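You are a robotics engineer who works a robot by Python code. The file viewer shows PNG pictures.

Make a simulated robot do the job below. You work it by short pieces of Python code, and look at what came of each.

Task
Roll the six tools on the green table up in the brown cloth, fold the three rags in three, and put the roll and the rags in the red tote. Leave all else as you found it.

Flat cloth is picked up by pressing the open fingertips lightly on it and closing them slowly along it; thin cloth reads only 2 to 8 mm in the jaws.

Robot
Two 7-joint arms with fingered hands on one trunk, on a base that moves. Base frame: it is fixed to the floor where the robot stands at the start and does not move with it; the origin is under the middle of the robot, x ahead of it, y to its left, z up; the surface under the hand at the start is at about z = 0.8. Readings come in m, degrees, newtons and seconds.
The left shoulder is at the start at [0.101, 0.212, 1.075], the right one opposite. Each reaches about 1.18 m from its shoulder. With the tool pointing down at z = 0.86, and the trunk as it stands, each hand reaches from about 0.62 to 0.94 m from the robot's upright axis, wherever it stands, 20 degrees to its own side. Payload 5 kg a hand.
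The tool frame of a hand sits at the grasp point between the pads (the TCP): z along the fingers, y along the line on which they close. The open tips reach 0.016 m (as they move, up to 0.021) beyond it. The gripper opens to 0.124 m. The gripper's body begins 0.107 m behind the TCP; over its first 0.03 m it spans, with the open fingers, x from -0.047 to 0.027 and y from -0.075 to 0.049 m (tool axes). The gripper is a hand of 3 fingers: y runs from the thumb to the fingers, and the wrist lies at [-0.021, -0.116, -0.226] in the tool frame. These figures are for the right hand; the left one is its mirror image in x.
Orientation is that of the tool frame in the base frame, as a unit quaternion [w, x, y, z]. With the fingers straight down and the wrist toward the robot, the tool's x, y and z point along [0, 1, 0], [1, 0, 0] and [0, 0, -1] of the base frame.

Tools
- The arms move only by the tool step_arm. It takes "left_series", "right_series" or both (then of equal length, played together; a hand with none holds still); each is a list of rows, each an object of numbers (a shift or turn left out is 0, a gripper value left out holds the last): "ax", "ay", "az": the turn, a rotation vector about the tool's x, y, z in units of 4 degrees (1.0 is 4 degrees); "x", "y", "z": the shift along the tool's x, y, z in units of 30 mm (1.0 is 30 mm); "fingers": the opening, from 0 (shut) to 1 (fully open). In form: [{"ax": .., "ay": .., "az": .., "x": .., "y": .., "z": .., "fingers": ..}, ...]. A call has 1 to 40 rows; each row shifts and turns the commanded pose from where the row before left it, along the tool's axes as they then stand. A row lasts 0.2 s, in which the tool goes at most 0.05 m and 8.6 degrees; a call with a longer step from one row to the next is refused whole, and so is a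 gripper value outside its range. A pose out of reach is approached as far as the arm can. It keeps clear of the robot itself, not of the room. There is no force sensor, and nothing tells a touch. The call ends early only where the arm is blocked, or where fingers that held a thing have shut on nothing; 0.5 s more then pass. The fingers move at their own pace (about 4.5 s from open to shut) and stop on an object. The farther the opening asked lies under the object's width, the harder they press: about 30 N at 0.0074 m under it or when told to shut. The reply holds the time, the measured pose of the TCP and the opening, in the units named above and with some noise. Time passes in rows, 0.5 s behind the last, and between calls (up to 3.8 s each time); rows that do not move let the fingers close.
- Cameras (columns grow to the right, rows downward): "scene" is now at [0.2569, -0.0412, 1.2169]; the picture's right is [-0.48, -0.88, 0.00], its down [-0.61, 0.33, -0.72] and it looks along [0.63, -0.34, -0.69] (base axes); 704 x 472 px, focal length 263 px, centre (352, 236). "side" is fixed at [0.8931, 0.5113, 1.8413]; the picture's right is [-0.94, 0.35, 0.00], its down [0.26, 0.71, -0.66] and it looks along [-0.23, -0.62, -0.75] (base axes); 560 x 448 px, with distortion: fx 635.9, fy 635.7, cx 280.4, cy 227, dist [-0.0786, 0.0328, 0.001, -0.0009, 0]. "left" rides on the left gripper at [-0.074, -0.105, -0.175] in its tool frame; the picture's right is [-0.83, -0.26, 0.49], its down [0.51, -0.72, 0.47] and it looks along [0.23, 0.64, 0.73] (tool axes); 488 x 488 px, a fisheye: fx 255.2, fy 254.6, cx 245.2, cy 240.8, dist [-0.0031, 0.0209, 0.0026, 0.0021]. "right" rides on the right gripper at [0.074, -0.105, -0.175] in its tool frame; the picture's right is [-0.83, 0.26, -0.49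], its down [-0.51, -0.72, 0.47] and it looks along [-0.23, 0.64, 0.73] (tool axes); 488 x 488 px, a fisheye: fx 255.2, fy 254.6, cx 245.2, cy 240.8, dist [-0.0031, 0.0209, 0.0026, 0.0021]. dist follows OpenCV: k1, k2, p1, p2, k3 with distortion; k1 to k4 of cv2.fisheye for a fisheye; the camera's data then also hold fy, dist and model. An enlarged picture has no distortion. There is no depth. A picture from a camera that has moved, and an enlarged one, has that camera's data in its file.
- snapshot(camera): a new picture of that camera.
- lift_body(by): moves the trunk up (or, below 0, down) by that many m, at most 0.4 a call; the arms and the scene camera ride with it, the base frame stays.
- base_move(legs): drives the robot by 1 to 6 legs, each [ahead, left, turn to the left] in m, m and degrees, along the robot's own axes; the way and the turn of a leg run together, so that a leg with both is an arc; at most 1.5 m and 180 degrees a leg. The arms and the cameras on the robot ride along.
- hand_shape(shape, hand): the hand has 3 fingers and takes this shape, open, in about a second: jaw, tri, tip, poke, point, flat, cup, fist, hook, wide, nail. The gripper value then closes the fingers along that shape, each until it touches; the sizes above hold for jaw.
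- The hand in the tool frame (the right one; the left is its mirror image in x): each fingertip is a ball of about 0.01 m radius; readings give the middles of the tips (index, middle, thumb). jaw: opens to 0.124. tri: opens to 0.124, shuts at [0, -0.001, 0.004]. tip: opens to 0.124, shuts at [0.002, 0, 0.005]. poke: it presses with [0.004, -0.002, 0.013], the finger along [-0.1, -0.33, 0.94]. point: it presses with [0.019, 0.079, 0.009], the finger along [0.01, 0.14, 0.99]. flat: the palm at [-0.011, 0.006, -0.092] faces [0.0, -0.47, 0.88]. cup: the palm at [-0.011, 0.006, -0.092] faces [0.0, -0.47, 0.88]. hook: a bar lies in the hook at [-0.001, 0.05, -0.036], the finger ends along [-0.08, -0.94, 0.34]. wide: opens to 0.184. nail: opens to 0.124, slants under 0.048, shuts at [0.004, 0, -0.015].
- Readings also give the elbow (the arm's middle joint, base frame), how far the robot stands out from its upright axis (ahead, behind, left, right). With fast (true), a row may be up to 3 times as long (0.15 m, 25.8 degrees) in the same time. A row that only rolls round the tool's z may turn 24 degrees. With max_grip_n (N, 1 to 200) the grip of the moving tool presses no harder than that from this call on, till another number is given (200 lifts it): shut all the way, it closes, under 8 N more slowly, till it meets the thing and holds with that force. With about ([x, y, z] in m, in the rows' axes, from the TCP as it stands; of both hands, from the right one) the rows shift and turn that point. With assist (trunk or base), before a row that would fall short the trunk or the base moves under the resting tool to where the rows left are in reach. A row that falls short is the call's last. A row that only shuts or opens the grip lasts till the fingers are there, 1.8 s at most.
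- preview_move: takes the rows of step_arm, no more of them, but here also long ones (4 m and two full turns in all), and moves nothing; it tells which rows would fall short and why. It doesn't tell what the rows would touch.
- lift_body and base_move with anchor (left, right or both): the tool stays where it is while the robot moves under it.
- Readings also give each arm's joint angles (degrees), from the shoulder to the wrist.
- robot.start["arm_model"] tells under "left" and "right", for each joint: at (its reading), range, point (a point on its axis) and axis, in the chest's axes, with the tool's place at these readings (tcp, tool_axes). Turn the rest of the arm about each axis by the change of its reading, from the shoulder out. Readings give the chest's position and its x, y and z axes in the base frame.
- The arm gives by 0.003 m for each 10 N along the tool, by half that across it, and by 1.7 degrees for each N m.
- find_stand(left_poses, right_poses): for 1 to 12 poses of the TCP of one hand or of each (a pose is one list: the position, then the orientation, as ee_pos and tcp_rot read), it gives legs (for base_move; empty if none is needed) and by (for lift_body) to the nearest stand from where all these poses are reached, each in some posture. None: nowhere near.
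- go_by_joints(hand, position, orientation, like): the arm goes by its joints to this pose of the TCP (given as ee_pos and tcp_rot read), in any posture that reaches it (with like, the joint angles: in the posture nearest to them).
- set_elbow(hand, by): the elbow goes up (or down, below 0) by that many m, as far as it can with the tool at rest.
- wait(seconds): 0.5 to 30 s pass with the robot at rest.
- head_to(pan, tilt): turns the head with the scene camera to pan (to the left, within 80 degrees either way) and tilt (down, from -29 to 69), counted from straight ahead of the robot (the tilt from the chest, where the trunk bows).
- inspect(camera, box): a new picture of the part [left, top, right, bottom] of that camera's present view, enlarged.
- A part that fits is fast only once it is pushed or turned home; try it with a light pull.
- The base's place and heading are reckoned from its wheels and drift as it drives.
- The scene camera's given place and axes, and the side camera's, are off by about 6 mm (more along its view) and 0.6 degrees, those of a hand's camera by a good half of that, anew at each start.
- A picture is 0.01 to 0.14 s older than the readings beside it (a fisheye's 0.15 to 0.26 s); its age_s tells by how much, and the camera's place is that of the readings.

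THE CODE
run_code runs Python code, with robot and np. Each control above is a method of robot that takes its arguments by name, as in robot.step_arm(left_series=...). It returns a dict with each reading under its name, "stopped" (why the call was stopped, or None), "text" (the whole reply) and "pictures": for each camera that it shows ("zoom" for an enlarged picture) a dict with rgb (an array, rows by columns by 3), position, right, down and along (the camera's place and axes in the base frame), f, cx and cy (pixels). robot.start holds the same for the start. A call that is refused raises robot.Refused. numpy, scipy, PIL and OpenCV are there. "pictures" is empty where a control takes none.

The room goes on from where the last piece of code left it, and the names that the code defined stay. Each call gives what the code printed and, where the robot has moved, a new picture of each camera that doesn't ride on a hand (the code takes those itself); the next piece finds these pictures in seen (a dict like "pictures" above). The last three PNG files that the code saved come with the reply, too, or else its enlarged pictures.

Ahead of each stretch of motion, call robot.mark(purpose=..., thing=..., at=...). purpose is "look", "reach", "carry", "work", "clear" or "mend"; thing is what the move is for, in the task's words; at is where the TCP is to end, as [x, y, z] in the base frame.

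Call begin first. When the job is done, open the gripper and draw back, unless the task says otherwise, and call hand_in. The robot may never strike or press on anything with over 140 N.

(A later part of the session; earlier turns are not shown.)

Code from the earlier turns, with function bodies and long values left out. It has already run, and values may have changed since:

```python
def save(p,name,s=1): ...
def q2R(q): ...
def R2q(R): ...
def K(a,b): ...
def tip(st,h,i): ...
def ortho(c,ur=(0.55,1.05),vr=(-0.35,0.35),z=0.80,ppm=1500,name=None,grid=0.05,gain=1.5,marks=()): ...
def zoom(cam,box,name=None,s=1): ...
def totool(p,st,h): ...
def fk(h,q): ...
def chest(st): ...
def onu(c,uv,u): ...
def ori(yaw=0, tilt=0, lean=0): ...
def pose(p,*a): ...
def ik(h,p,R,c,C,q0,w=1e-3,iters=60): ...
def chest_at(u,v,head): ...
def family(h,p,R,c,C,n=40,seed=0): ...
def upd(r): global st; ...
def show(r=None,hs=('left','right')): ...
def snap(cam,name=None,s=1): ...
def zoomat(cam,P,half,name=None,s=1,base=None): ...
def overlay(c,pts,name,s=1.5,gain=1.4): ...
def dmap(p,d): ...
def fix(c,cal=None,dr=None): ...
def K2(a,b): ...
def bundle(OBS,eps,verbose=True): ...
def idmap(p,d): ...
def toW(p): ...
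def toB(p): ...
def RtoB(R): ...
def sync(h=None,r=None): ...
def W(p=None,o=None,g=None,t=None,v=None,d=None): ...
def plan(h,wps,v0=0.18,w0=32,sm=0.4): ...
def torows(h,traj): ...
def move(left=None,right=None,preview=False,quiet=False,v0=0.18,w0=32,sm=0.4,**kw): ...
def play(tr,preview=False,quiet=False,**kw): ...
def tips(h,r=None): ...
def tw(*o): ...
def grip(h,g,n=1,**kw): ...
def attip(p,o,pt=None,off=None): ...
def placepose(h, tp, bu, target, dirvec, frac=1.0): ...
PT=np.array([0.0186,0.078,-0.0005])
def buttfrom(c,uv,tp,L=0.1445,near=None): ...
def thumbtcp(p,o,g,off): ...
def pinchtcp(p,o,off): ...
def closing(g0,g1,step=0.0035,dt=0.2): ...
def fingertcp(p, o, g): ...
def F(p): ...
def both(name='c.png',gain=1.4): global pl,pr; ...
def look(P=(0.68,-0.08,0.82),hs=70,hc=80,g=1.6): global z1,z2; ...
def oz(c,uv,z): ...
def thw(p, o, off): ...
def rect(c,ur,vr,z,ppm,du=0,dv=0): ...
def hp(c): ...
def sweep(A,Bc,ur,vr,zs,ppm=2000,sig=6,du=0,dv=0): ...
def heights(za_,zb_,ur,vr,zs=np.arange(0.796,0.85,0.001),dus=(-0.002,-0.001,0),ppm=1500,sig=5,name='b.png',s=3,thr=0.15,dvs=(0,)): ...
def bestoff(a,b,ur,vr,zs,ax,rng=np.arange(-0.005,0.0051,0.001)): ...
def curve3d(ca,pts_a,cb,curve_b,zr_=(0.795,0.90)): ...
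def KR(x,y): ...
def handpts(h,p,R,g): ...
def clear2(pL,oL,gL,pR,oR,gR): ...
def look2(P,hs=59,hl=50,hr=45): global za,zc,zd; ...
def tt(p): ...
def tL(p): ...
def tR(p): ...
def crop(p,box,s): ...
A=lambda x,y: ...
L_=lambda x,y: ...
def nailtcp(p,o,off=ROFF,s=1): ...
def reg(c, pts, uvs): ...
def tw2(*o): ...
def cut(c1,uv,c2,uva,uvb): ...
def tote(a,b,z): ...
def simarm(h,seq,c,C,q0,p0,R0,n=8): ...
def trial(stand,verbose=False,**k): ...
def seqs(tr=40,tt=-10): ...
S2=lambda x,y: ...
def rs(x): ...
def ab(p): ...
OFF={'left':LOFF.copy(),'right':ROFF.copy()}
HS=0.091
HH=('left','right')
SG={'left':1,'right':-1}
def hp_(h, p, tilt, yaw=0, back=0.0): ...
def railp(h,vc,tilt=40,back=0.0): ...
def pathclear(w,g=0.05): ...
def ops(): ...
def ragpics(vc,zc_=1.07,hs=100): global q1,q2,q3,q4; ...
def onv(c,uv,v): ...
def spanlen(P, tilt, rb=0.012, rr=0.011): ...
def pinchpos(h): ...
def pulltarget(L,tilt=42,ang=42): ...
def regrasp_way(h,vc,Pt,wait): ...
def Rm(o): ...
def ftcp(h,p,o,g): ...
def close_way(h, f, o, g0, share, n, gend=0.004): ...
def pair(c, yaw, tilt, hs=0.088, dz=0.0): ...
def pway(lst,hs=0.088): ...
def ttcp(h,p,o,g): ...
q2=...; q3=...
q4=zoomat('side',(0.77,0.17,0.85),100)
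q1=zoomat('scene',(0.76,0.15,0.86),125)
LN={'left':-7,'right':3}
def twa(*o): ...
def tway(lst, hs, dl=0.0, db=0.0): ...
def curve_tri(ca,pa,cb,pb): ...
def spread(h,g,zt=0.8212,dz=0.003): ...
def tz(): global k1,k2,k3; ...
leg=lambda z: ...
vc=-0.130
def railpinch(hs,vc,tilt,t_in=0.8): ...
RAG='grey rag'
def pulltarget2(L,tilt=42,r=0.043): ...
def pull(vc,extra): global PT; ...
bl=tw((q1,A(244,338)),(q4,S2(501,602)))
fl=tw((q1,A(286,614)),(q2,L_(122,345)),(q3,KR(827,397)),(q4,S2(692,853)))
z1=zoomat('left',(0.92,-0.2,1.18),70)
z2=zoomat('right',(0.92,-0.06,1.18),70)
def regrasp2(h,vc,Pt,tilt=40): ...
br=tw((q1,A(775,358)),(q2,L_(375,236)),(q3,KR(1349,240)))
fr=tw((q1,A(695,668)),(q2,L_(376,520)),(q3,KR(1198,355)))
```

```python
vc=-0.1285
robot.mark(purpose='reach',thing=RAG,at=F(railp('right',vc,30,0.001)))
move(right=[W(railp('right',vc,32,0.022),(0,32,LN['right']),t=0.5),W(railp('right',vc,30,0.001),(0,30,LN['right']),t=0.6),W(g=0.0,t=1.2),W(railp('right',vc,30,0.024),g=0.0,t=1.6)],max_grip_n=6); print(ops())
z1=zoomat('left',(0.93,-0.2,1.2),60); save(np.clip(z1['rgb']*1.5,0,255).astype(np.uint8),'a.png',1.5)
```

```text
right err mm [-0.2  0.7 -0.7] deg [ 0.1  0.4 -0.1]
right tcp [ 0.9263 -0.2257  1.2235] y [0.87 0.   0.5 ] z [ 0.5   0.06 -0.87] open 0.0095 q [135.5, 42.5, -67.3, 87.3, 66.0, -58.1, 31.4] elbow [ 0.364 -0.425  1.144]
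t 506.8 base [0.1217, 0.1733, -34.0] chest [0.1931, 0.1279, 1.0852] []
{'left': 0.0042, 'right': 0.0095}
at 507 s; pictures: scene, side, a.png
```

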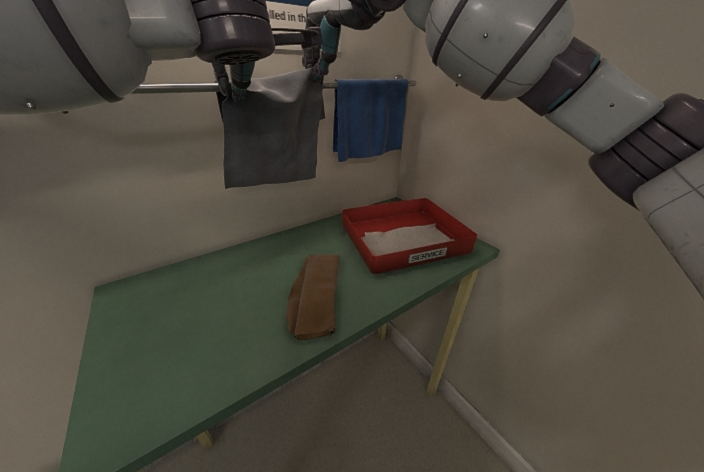

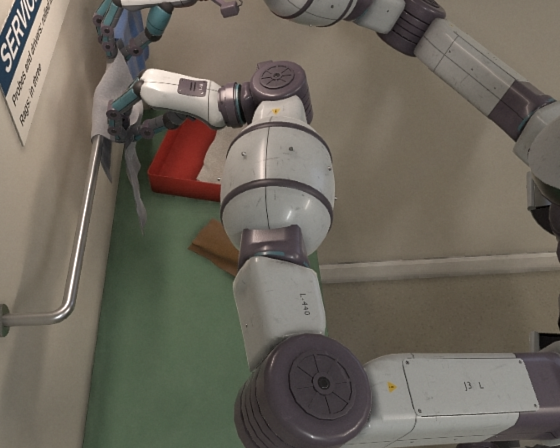

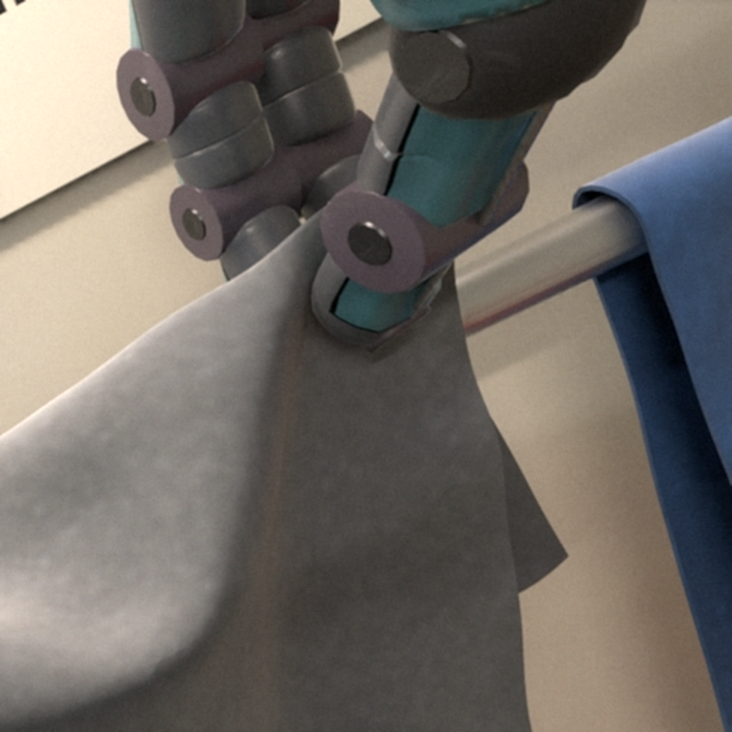

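```python
robot.mark(purpose='reach',thing=RAG,at=F(railp('left',vc,42,0.001)))
move(left=regrasp2('left',vc,PT['left'],42)); print(ops())
ragpics(vc,1.10,105)
```

```text
left err mm [ 1.3  0.4 -1. ] deg [ 0.1 -0.2 -0. ]
left tcp [ 0.9128 -0.0307  1.2275] y [ 0.74 -0.    0.67] z [ 0.66 -0.13 -0.74] open 0.0448 q [149.6, 30.1, -88.6, 104.0, 33.7, -88.5, 87.6] elbow [0.668 0.456 1.244]
t 511.6 base [0.1217, 0.1733, -34.0] chest [0.1924, 0.1281, 1.0874] []
{'left': 0.0448, 'right': 0.0095}
at 512 s; pictures: scene, side, a.png, b.png, c.png
```

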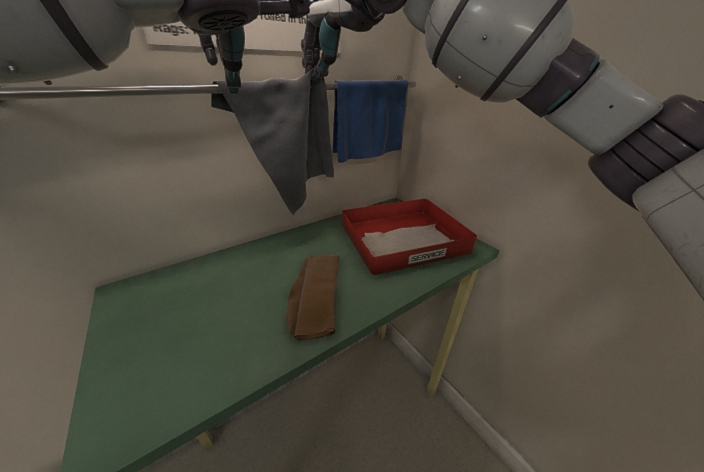

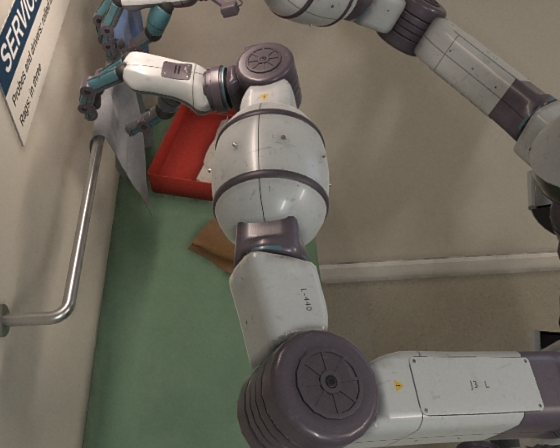

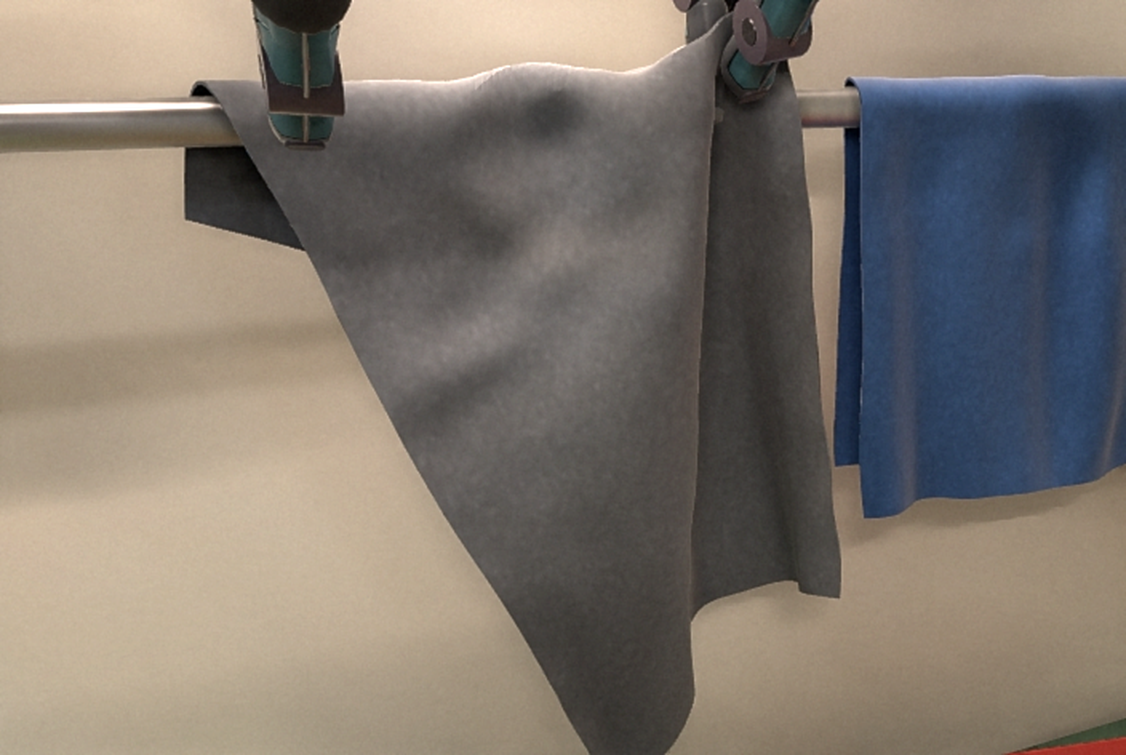

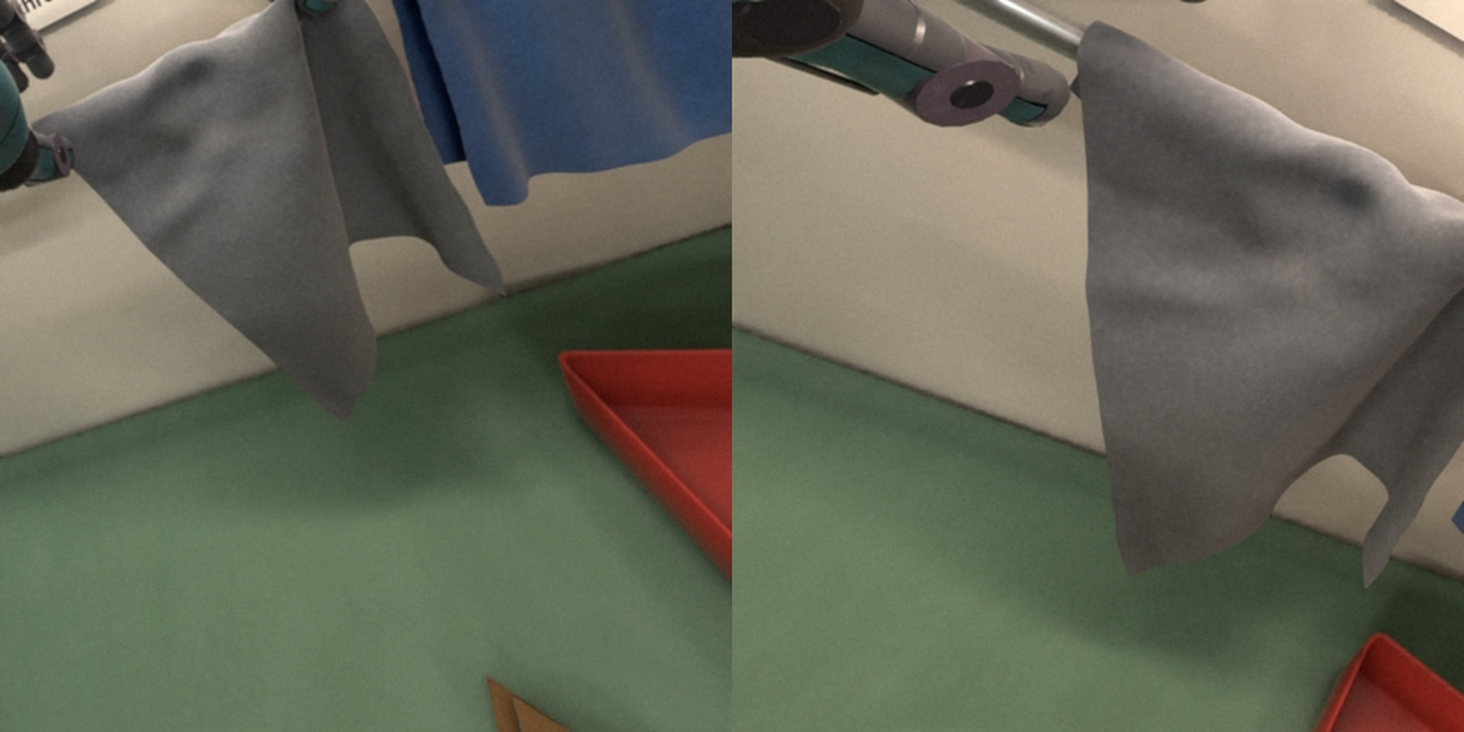

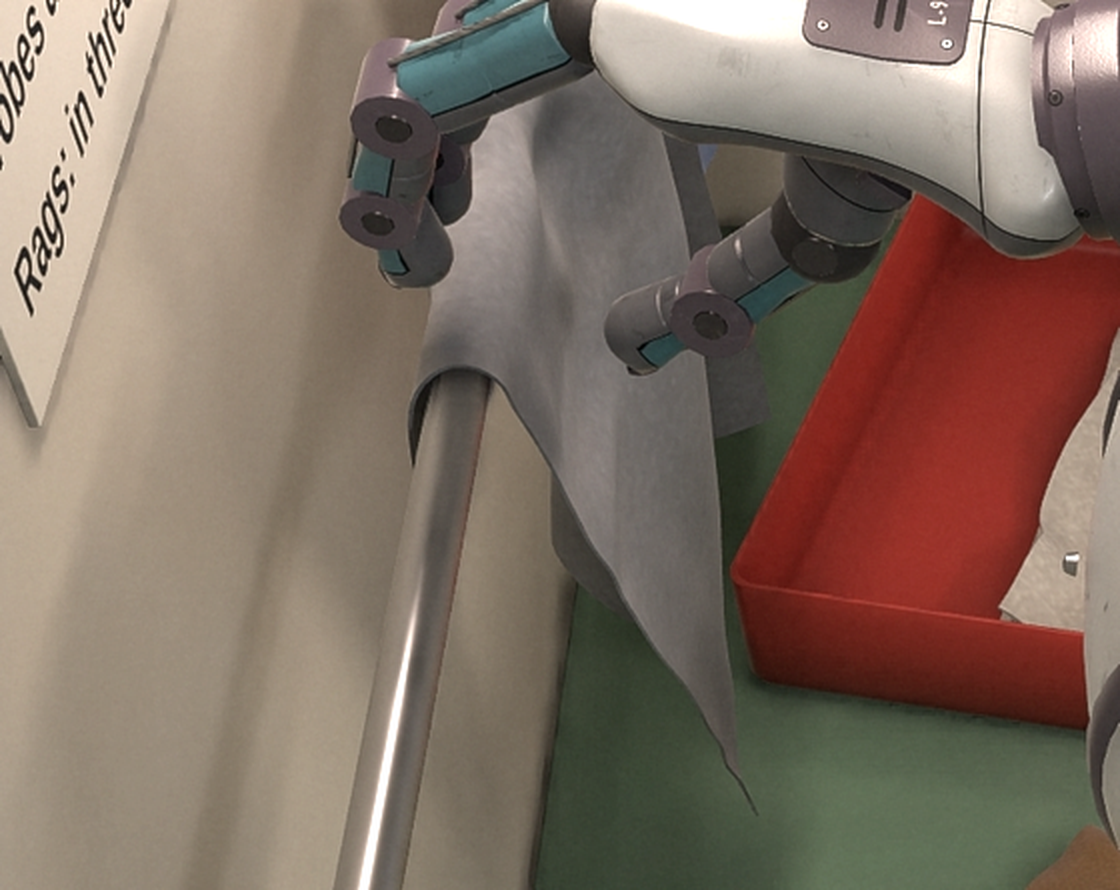

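```python
bl=tw((q1,A(185,218)),(q3,KR(1070,88))); print('BL',bl,leg(bl[0][2]))
print([onu(fix(q1),A(185,218),u).round(4) for u in (0.95,0.957)],[onu(fix(q1),A(303,249),u).round(4) for u in (0.95,0.957)])
print('edge top',onu(fix(q1),A(203,83),0.941),onu(fix(q3),KR(1097,22),0.941),'edge front',onu(fix(q1),A(232,122),0.929),onu(fix(q1),A(248,152),0.927))
print(pinchpos('right'),(tips('left')+OFF['left']).round(4))
z1=zoomat('scene',(0.94,-0.06,1.18),50); save(np.clip(z1['rgb']*1.8,0,255).astype(np.uint8),'a.png',1.6)
```

```text
BL (array([0.958 , 0.0011, 1.1653]), array([0.0021, 0.0021])) 0.05100734428049632
[array([0.95  , 0.0035, 1.1678]), array([0.957 , 0.0024, 1.1671])] [array([ 0.95  , -0.0358,  1.1549]), array([ 0.957 , -0.0373,  1.154 ])]
edge top [ 0.941  -0.0119  1.2114] [ 0.941  -0.017   1.2112] edge front [ 0.929  -0.0164  1.1998] [ 0.927  -0.0192  1.1904]
[ 0.929  -0.2208  1.2198] [[ 0.9424 -0.0402  1.2455]
 [ 0.9447 -0.0174  1.2442]
 [ 0.8931 -0.0324  1.2029]]
at 512 s; pictures: a.png
```

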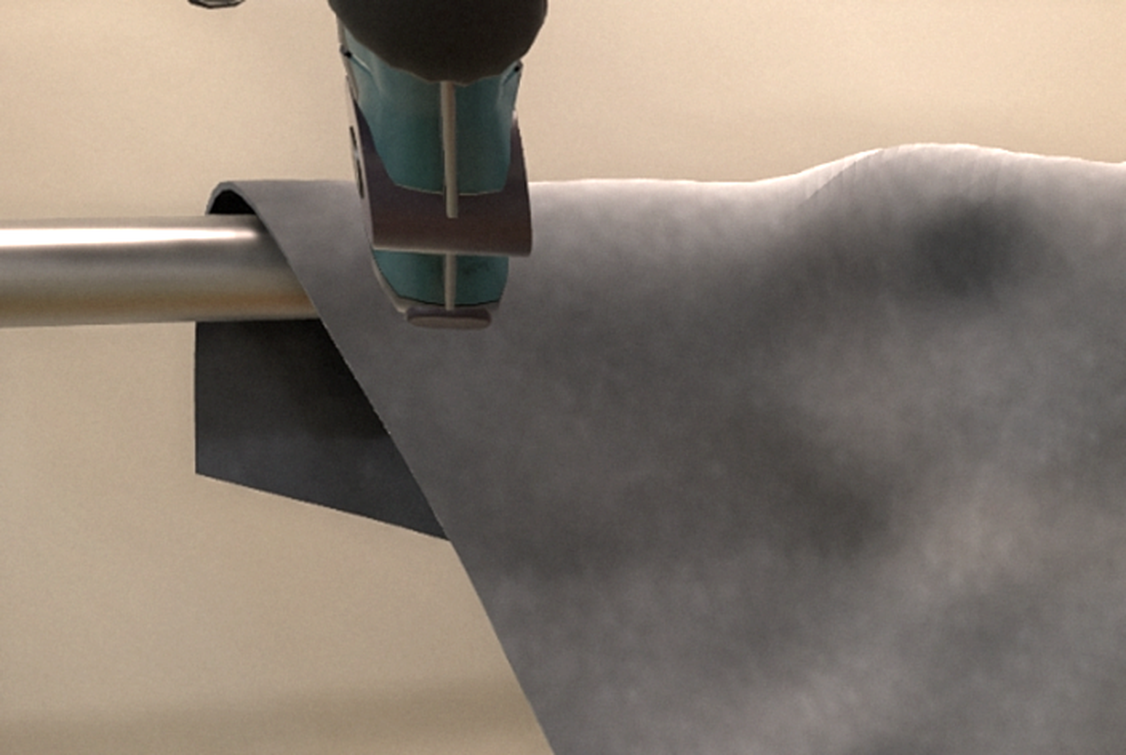

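```python
vL=-0.046; vcl=vL-HS; oL=(0,30,LN['left'])
wa=[W(railp('left',vcl,42,0.001),(0,42,LN['left']),t=0.9),W(g=0.0,t=1.2),W(railp('left',vcl,42,0.026),g=0.0,t=1.6)]
wb=[W(ttcp('left',(0.930,vL,1.229),(0,34,LN['left']),0.0),(0,34,LN['left']),t=0.7),W(ttcp('left',(0.943,vL,1.229),oL,0.0),oL,t=0.5),W(ttcp('left',(0.943,vL,1.222),oL,0.0),t=0.5)]
wr=[W(hp_('right',(0.934,-0.213,1.268),30),t=1.7)]
print(pathclear({'left':wa+wb,'right':[W(t=3.7)]+wr},0.02))
r=move(left=wa+wb,right=[W(t=3.7)]+wr,preview=True)
```

```text
0.015
29 rows; every row is in reach
left fingertips at the last pose, as now bent (base frame): [[0.924, -0.33, 1.241], [0.933, -0.308, 1.239], [0.871, -0.306, 1.209]]
right fingertips at the last pose, as now bent (base frame): [[0.845, -0.471, 1.275], [0.84, -0.493, 1.274], [0.825, -0.472, 1.266]]
at 512 s; pictures: scene, side
```

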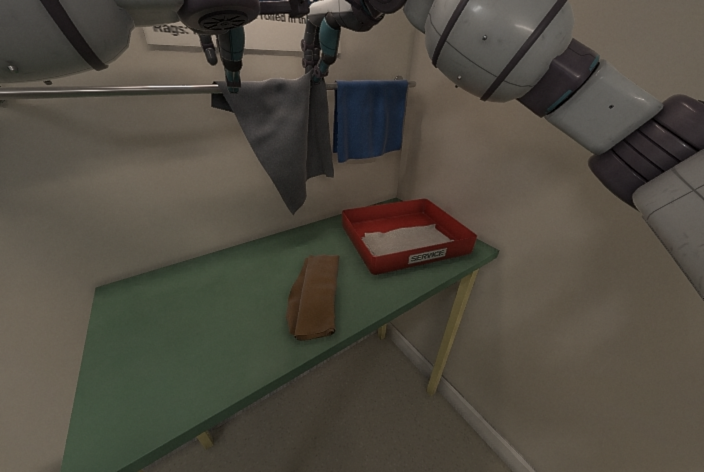

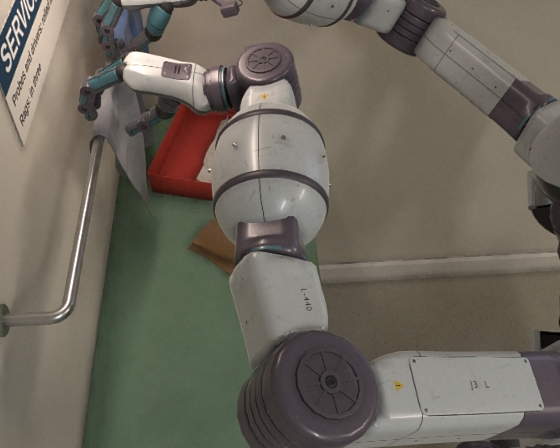

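```python
robot.mark(purpose='mend',thing='left side of the grey rag',at=F(wb[-1]['p']))
move(left=wa,max_grip_n=6,quiet=True); print(ops())
if 0.003<ops()['left']<0.014:
    move(left=wb,right=wr); print(ops())
for h in HH: print(h,(tips(h)+OFF[h]).round(4))
ragpics(vc,1.14,105)
```

```text
{'left': 0.0032, 'right': 0.0095}
left err mm [ 1.3 -0.2 -1.4] deg [ 0.  -0.1  0. ]
right err mm [ 0.2  0.4 -1.4] deg [ 0.1  0.4 -0.1]
left tcp [ 0.9496 -0.0443  1.2282] y [ 0.87 -0.    0.5 ] z [ 0.5  -0.12 -0.86] open 0.0032 q [149.3, 26.6, -85.8, 91.5, 45.6, -85.4, 80.2] elbow [0.671 0.428 1.248]
right tcp [ 0.9317 -0.2182  1.2711] y [0.87 0.   0.5 ] z [ 0.5   0.06 -0.87] open 0.0095 q [139.1, 39.6, -67.1, 82.9, 68.3, -60.3, 29.4] elbow [ 0.377 -0.408  1.173]
t 518.8 base [0.1217, 0.1733, -34.0] chest [0.1926, 0.1281, 1.0873] []
{'left': 0.0032, 'right': 0.0095}
left [[ 0.9619 -0.0552  1.2288]
 [ 0.9624 -0.0316  1.2265]
 [ 0.9432 -0.0471  1.2186]]
right [[ 0.9449 -0.2041  1.2739]
 [ 0.9472 -0.2269  1.2732]
 [ 0.9259 -0.2127  1.2646]]
at 520 s; pictures: scene, side, a.png, b.png, c.png
```

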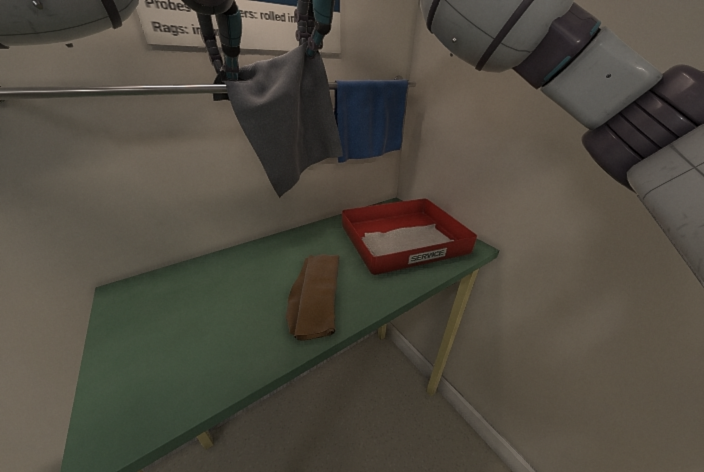

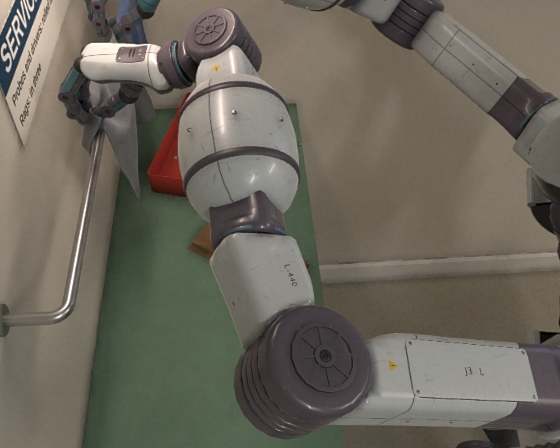

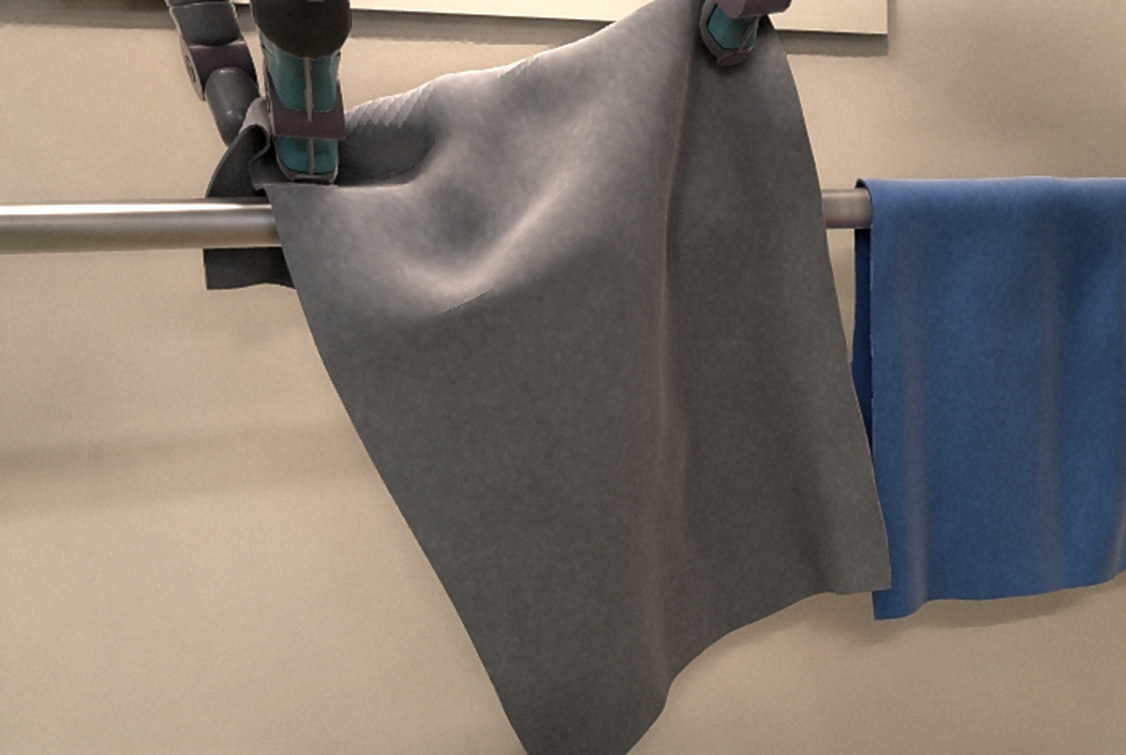

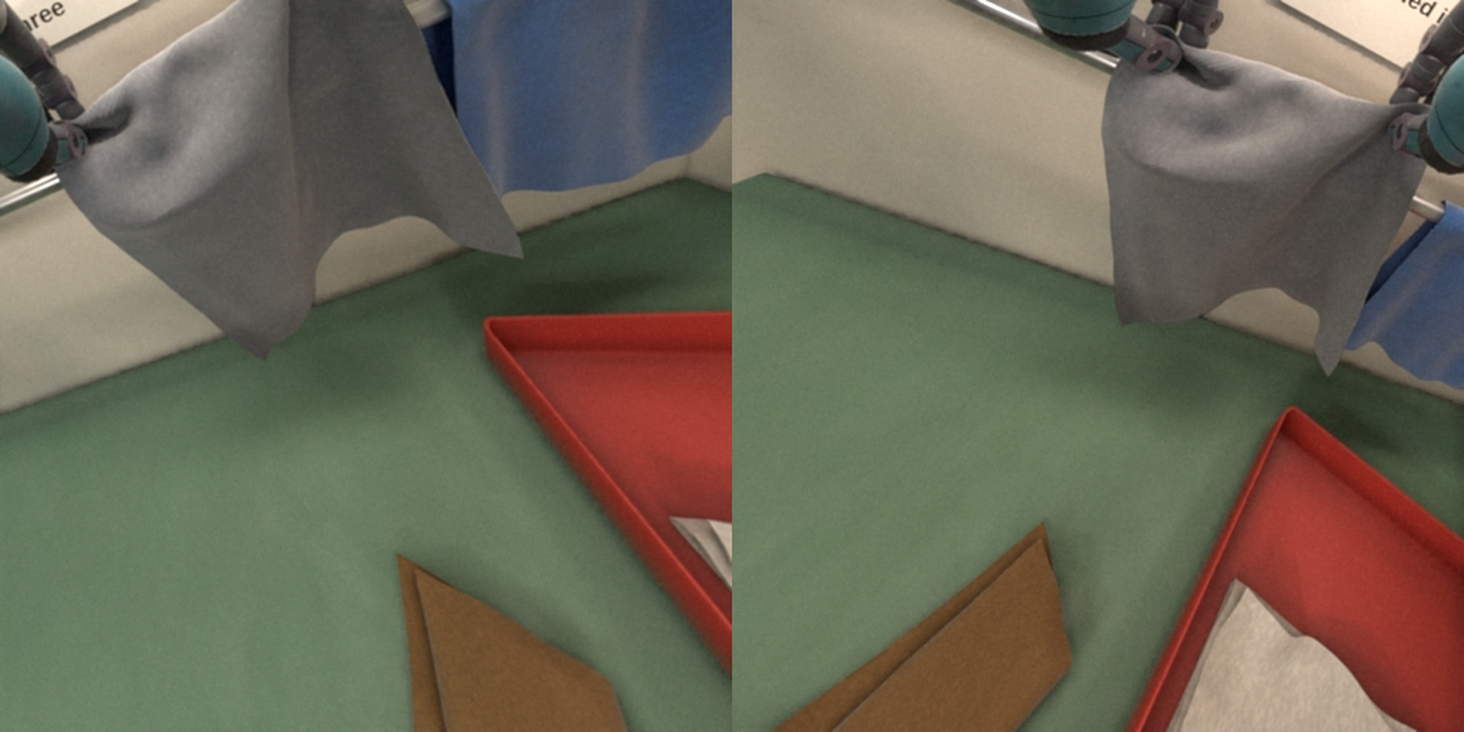

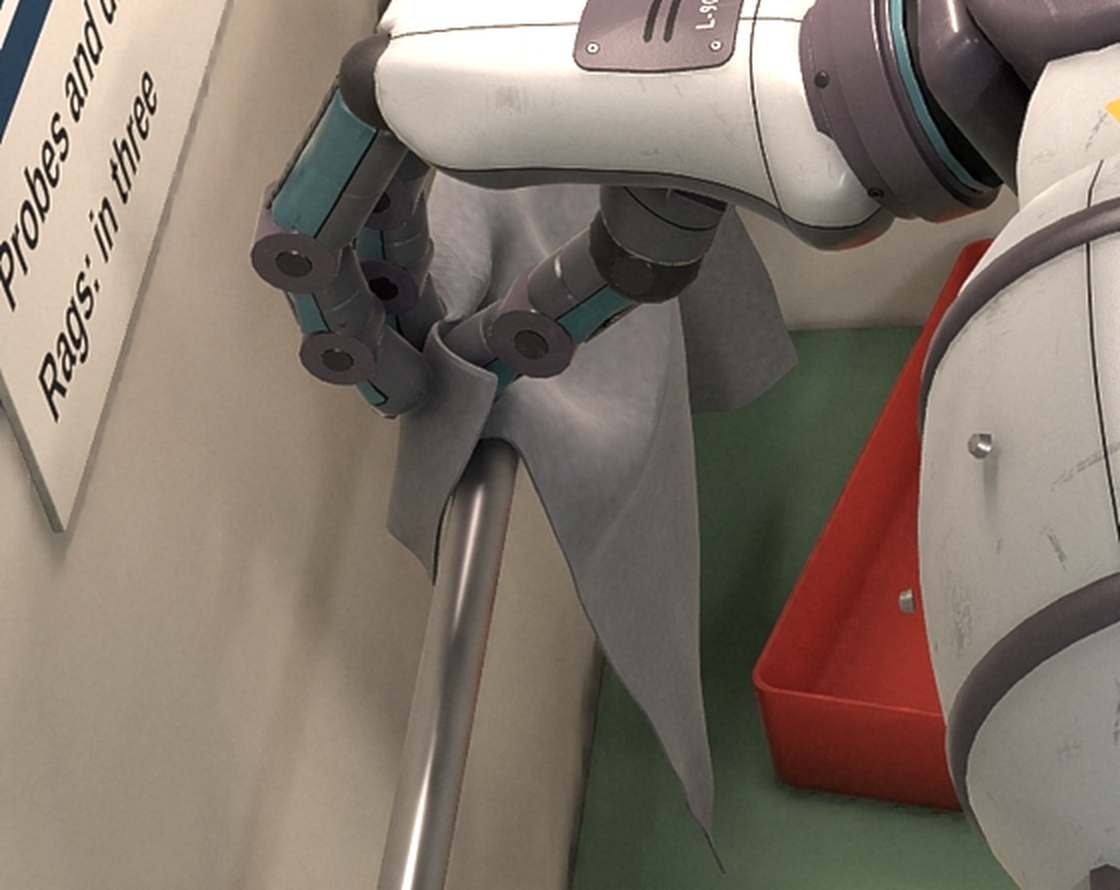

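```python
wo=[W(ttcp('left',(0.943,vL,1.2215),oL,g),g=g,t=0.2) for g in (0.006,0.011,0.016,0.021,0.026)]+[W(t=0.6)]
move(left=wo,sm=0.2); print(ops(),(tips('left')+OFF['left']).round(4))
ragpics(vc,1.15,95)
```

```text
left err mm [ 1.6  0.  -1.3] deg [ 0.  -0.1  0. ]
left tcp [ 0.9613 -0.0441  1.2343] y [ 0.87 -0.    0.5 ] z [ 0.5  -0.12 -0.86] open 0.0262 q [149.1, 26.3, -85.5, 89.4, 45.6, -84.4, 78.9] elbow [0.672 0.425 1.248]
t 522.1 base [0.1217, 0.1733, -34.0] chest [0.1925, 0.1281, 1.0873] []
{'left': 0.0262, 'right': 0.0095} [[ 0.9862 -0.0543  1.2429]
 [ 0.9877 -0.0307  1.2399]
 [ 0.9447 -0.0466  1.2198]]
at 522 s; pictures: scene, side, a.png, b.png, c.png
```

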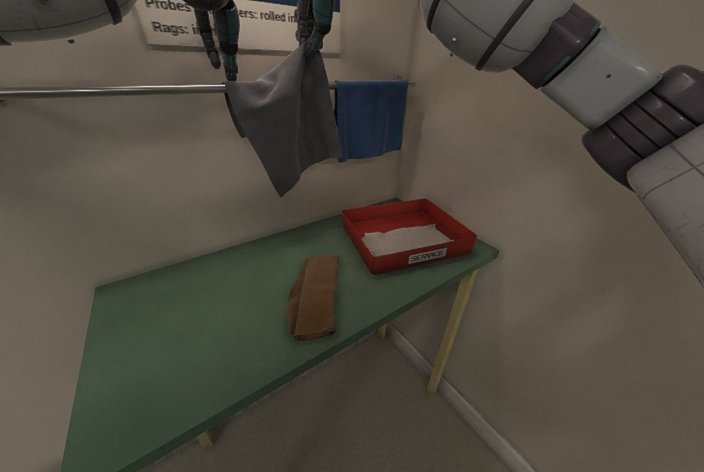

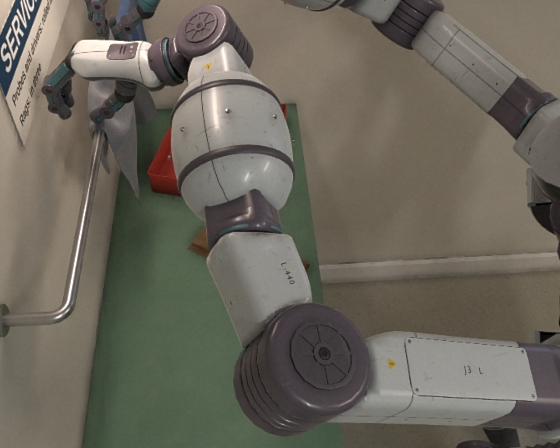

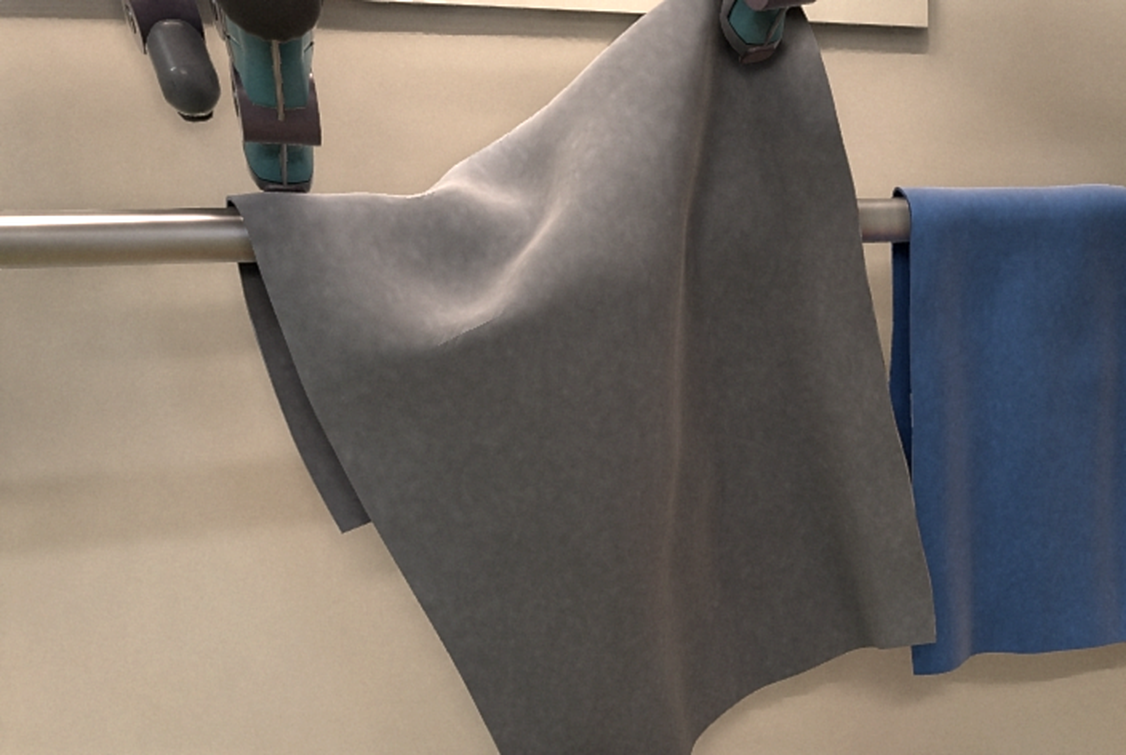

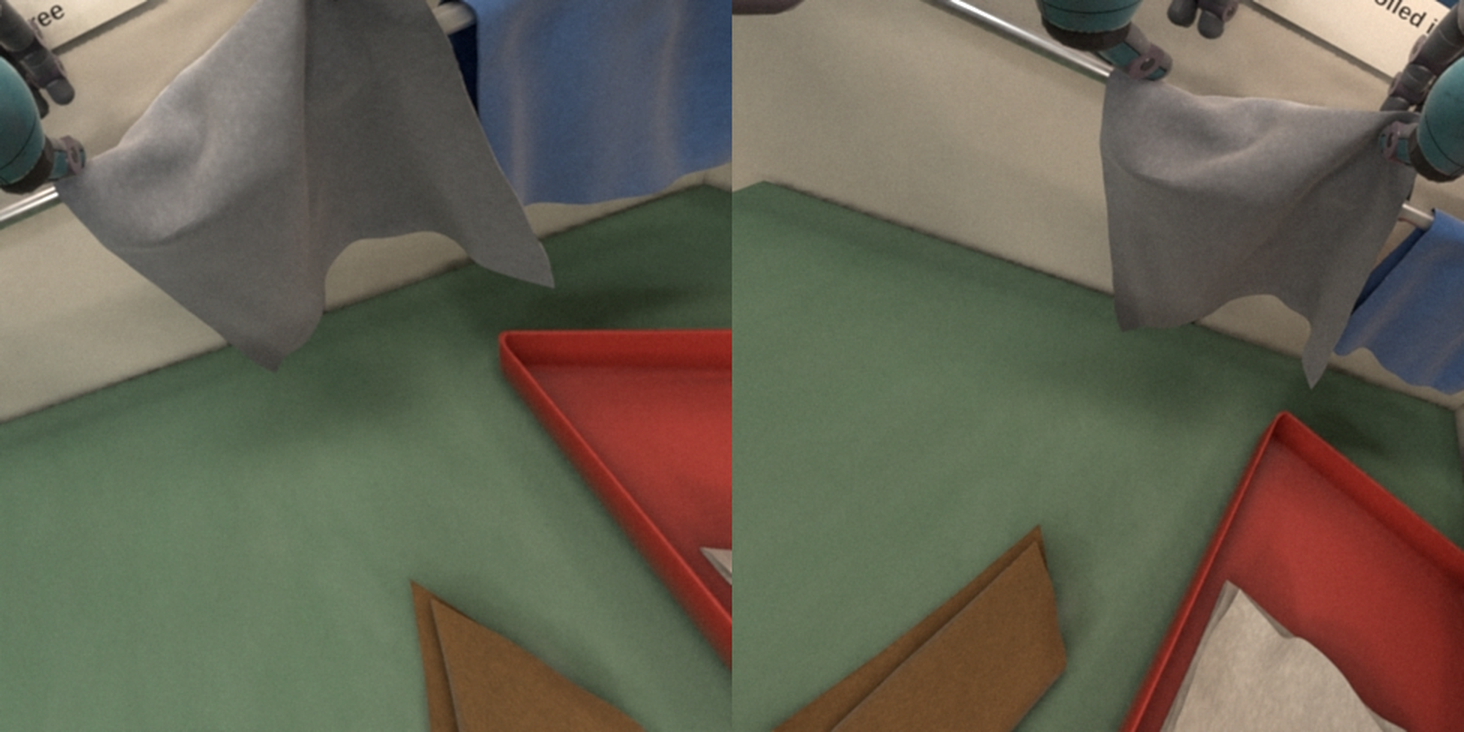

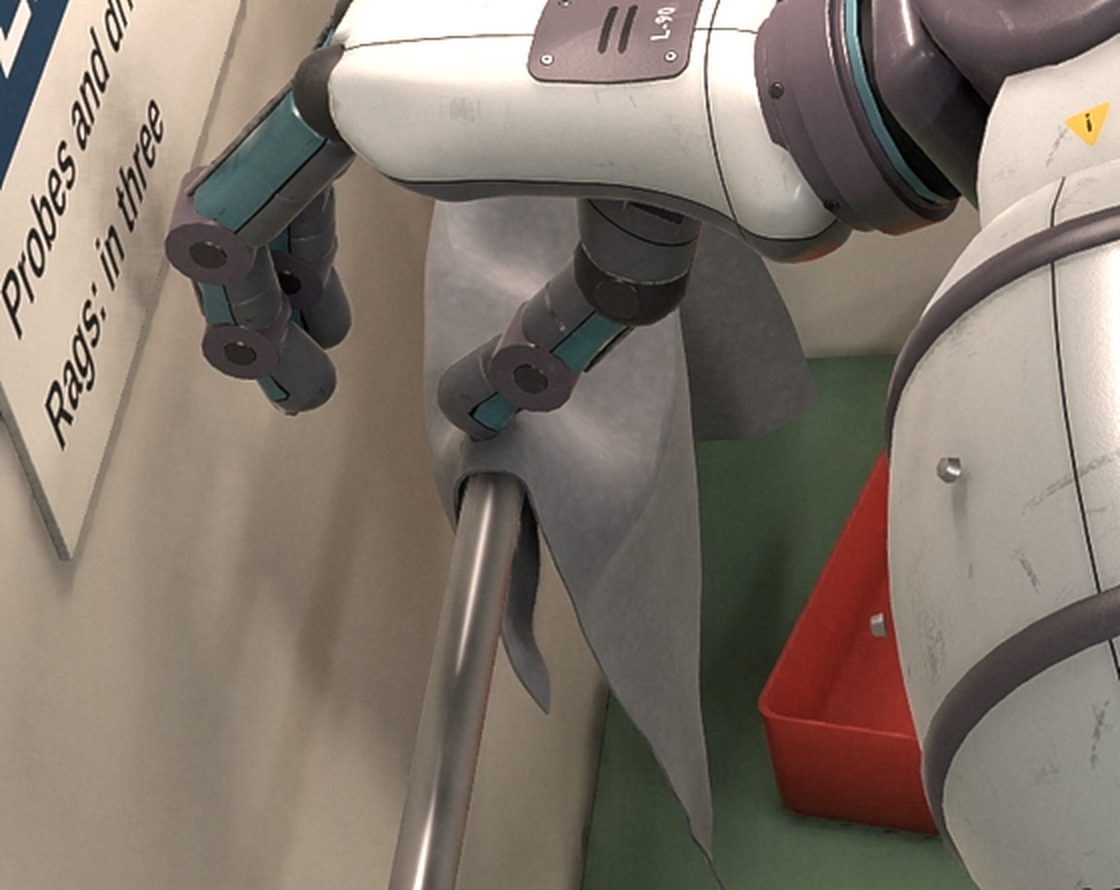

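```python
bl=tw((q1,A(342,532)),(q4,S2(549,713))); print('BL',bl)
et=onu(fix(q1),A(230,197),0.941); print('edge top',et, 'len',np.linalg.norm(bl[0]-np.array([0.952,et[1]-0.003,1.199]))+0.018)
print('edge front',onu(fix(q1),A(246,228),0.929),onu(fix(q1),A(258,262),0.927))
vL=-0.051; vcl=vL-HS
for ln in (-7,-10):
    LN['left']=ln; o40=(0,40,ln)
    wl=[W(ttcp('left',(0.940,-0.047,1.240),(0,32,ln),0.026),(0,32,ln),t=0.5),W(hp_('left',(0.922,vL,1.250),38),(0,38,ln),g=0.046,t=0.6),W(railp('left',vcl,40,0.036),o40,t=0.5),W(railp('left',vcl,40,0.001),t=0.8)]
    print(ln,pathclear({'left':wl,'right':[W(t=1)]},0.03))
    move(left=wl,preview=True)
LN['left']=-7
```

```text
BL (array([ 0.9479, -0.0413,  1.1021]), array([0., 0.]))
edge top [ 0.941  -0.0262  1.2101] len 0.11577101879214881
edge front [ 0.929  -0.0266  1.2018] [ 0.927  -0.0277  1.1922]
-7 0.013
14 rows; every row is in reach
left fingertips at the last pose, as now bent (base frame): [[0.9, -0.328, 1.213], [0.908, -0.307, 1.211], [0.867, -0.31, 1.184]]
-10 0.018
14 rows; every row is in reach
left fingertips at the last pose, as now bent (base frame): [[0.9, -0.328, 1.213], [0.909, -0.307, 1.21], [0.867, -0.31, 1.184]]
at 522 s; pictures: scene, side
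```

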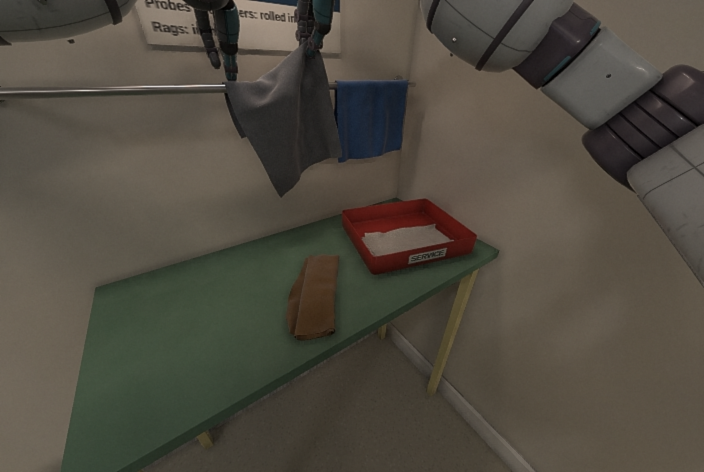

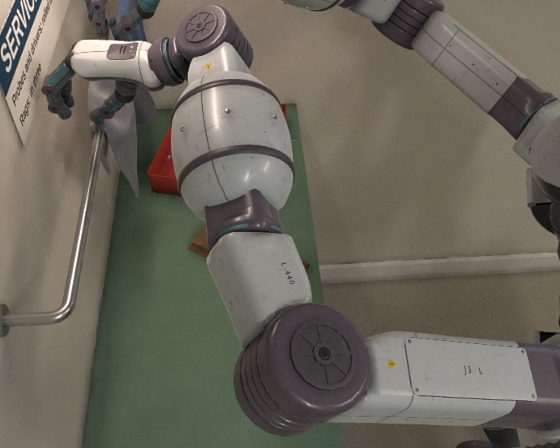

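```python
ln=-7; o40=(0,40,ln)
wl=[W(ttcp('left',(0.940,-0.047,1.238),(0,32,ln),0.026),(0,32,ln),t=0.5),W(hp_('left',(0.922,vL,1.248),38),(0,38,ln),g=0.046,t=0.6),W(railp('left',vcl,40,0.034),o40,t=0.5)]
robot.mark(purpose='reach',thing=RAG,at=F(railp('left',vcl,40,0.001)))
move(left=wl)
ragpics(vc,1.15,95)
```

```text
left err mm [ 1.1  0.  -1.8] deg [ 0.2 -0.2  0.1]
left tcp [ 0.9149 -0.0448  1.2261] y [ 0.77 -0.    0.64] z [ 0.63 -0.12 -0.76] open 0.0458 q [150.1, 28.3, -88.8, 101.4, 36.0, -88.1, 87.3] elbow [0.669 0.442 1.249]
t 524.8 base [0.1217, 0.1734, -34.0] chest [0.1929, 0.128, 1.087] []
at 525 s; pictures: scene, side, a.png, b.png, c.png
```

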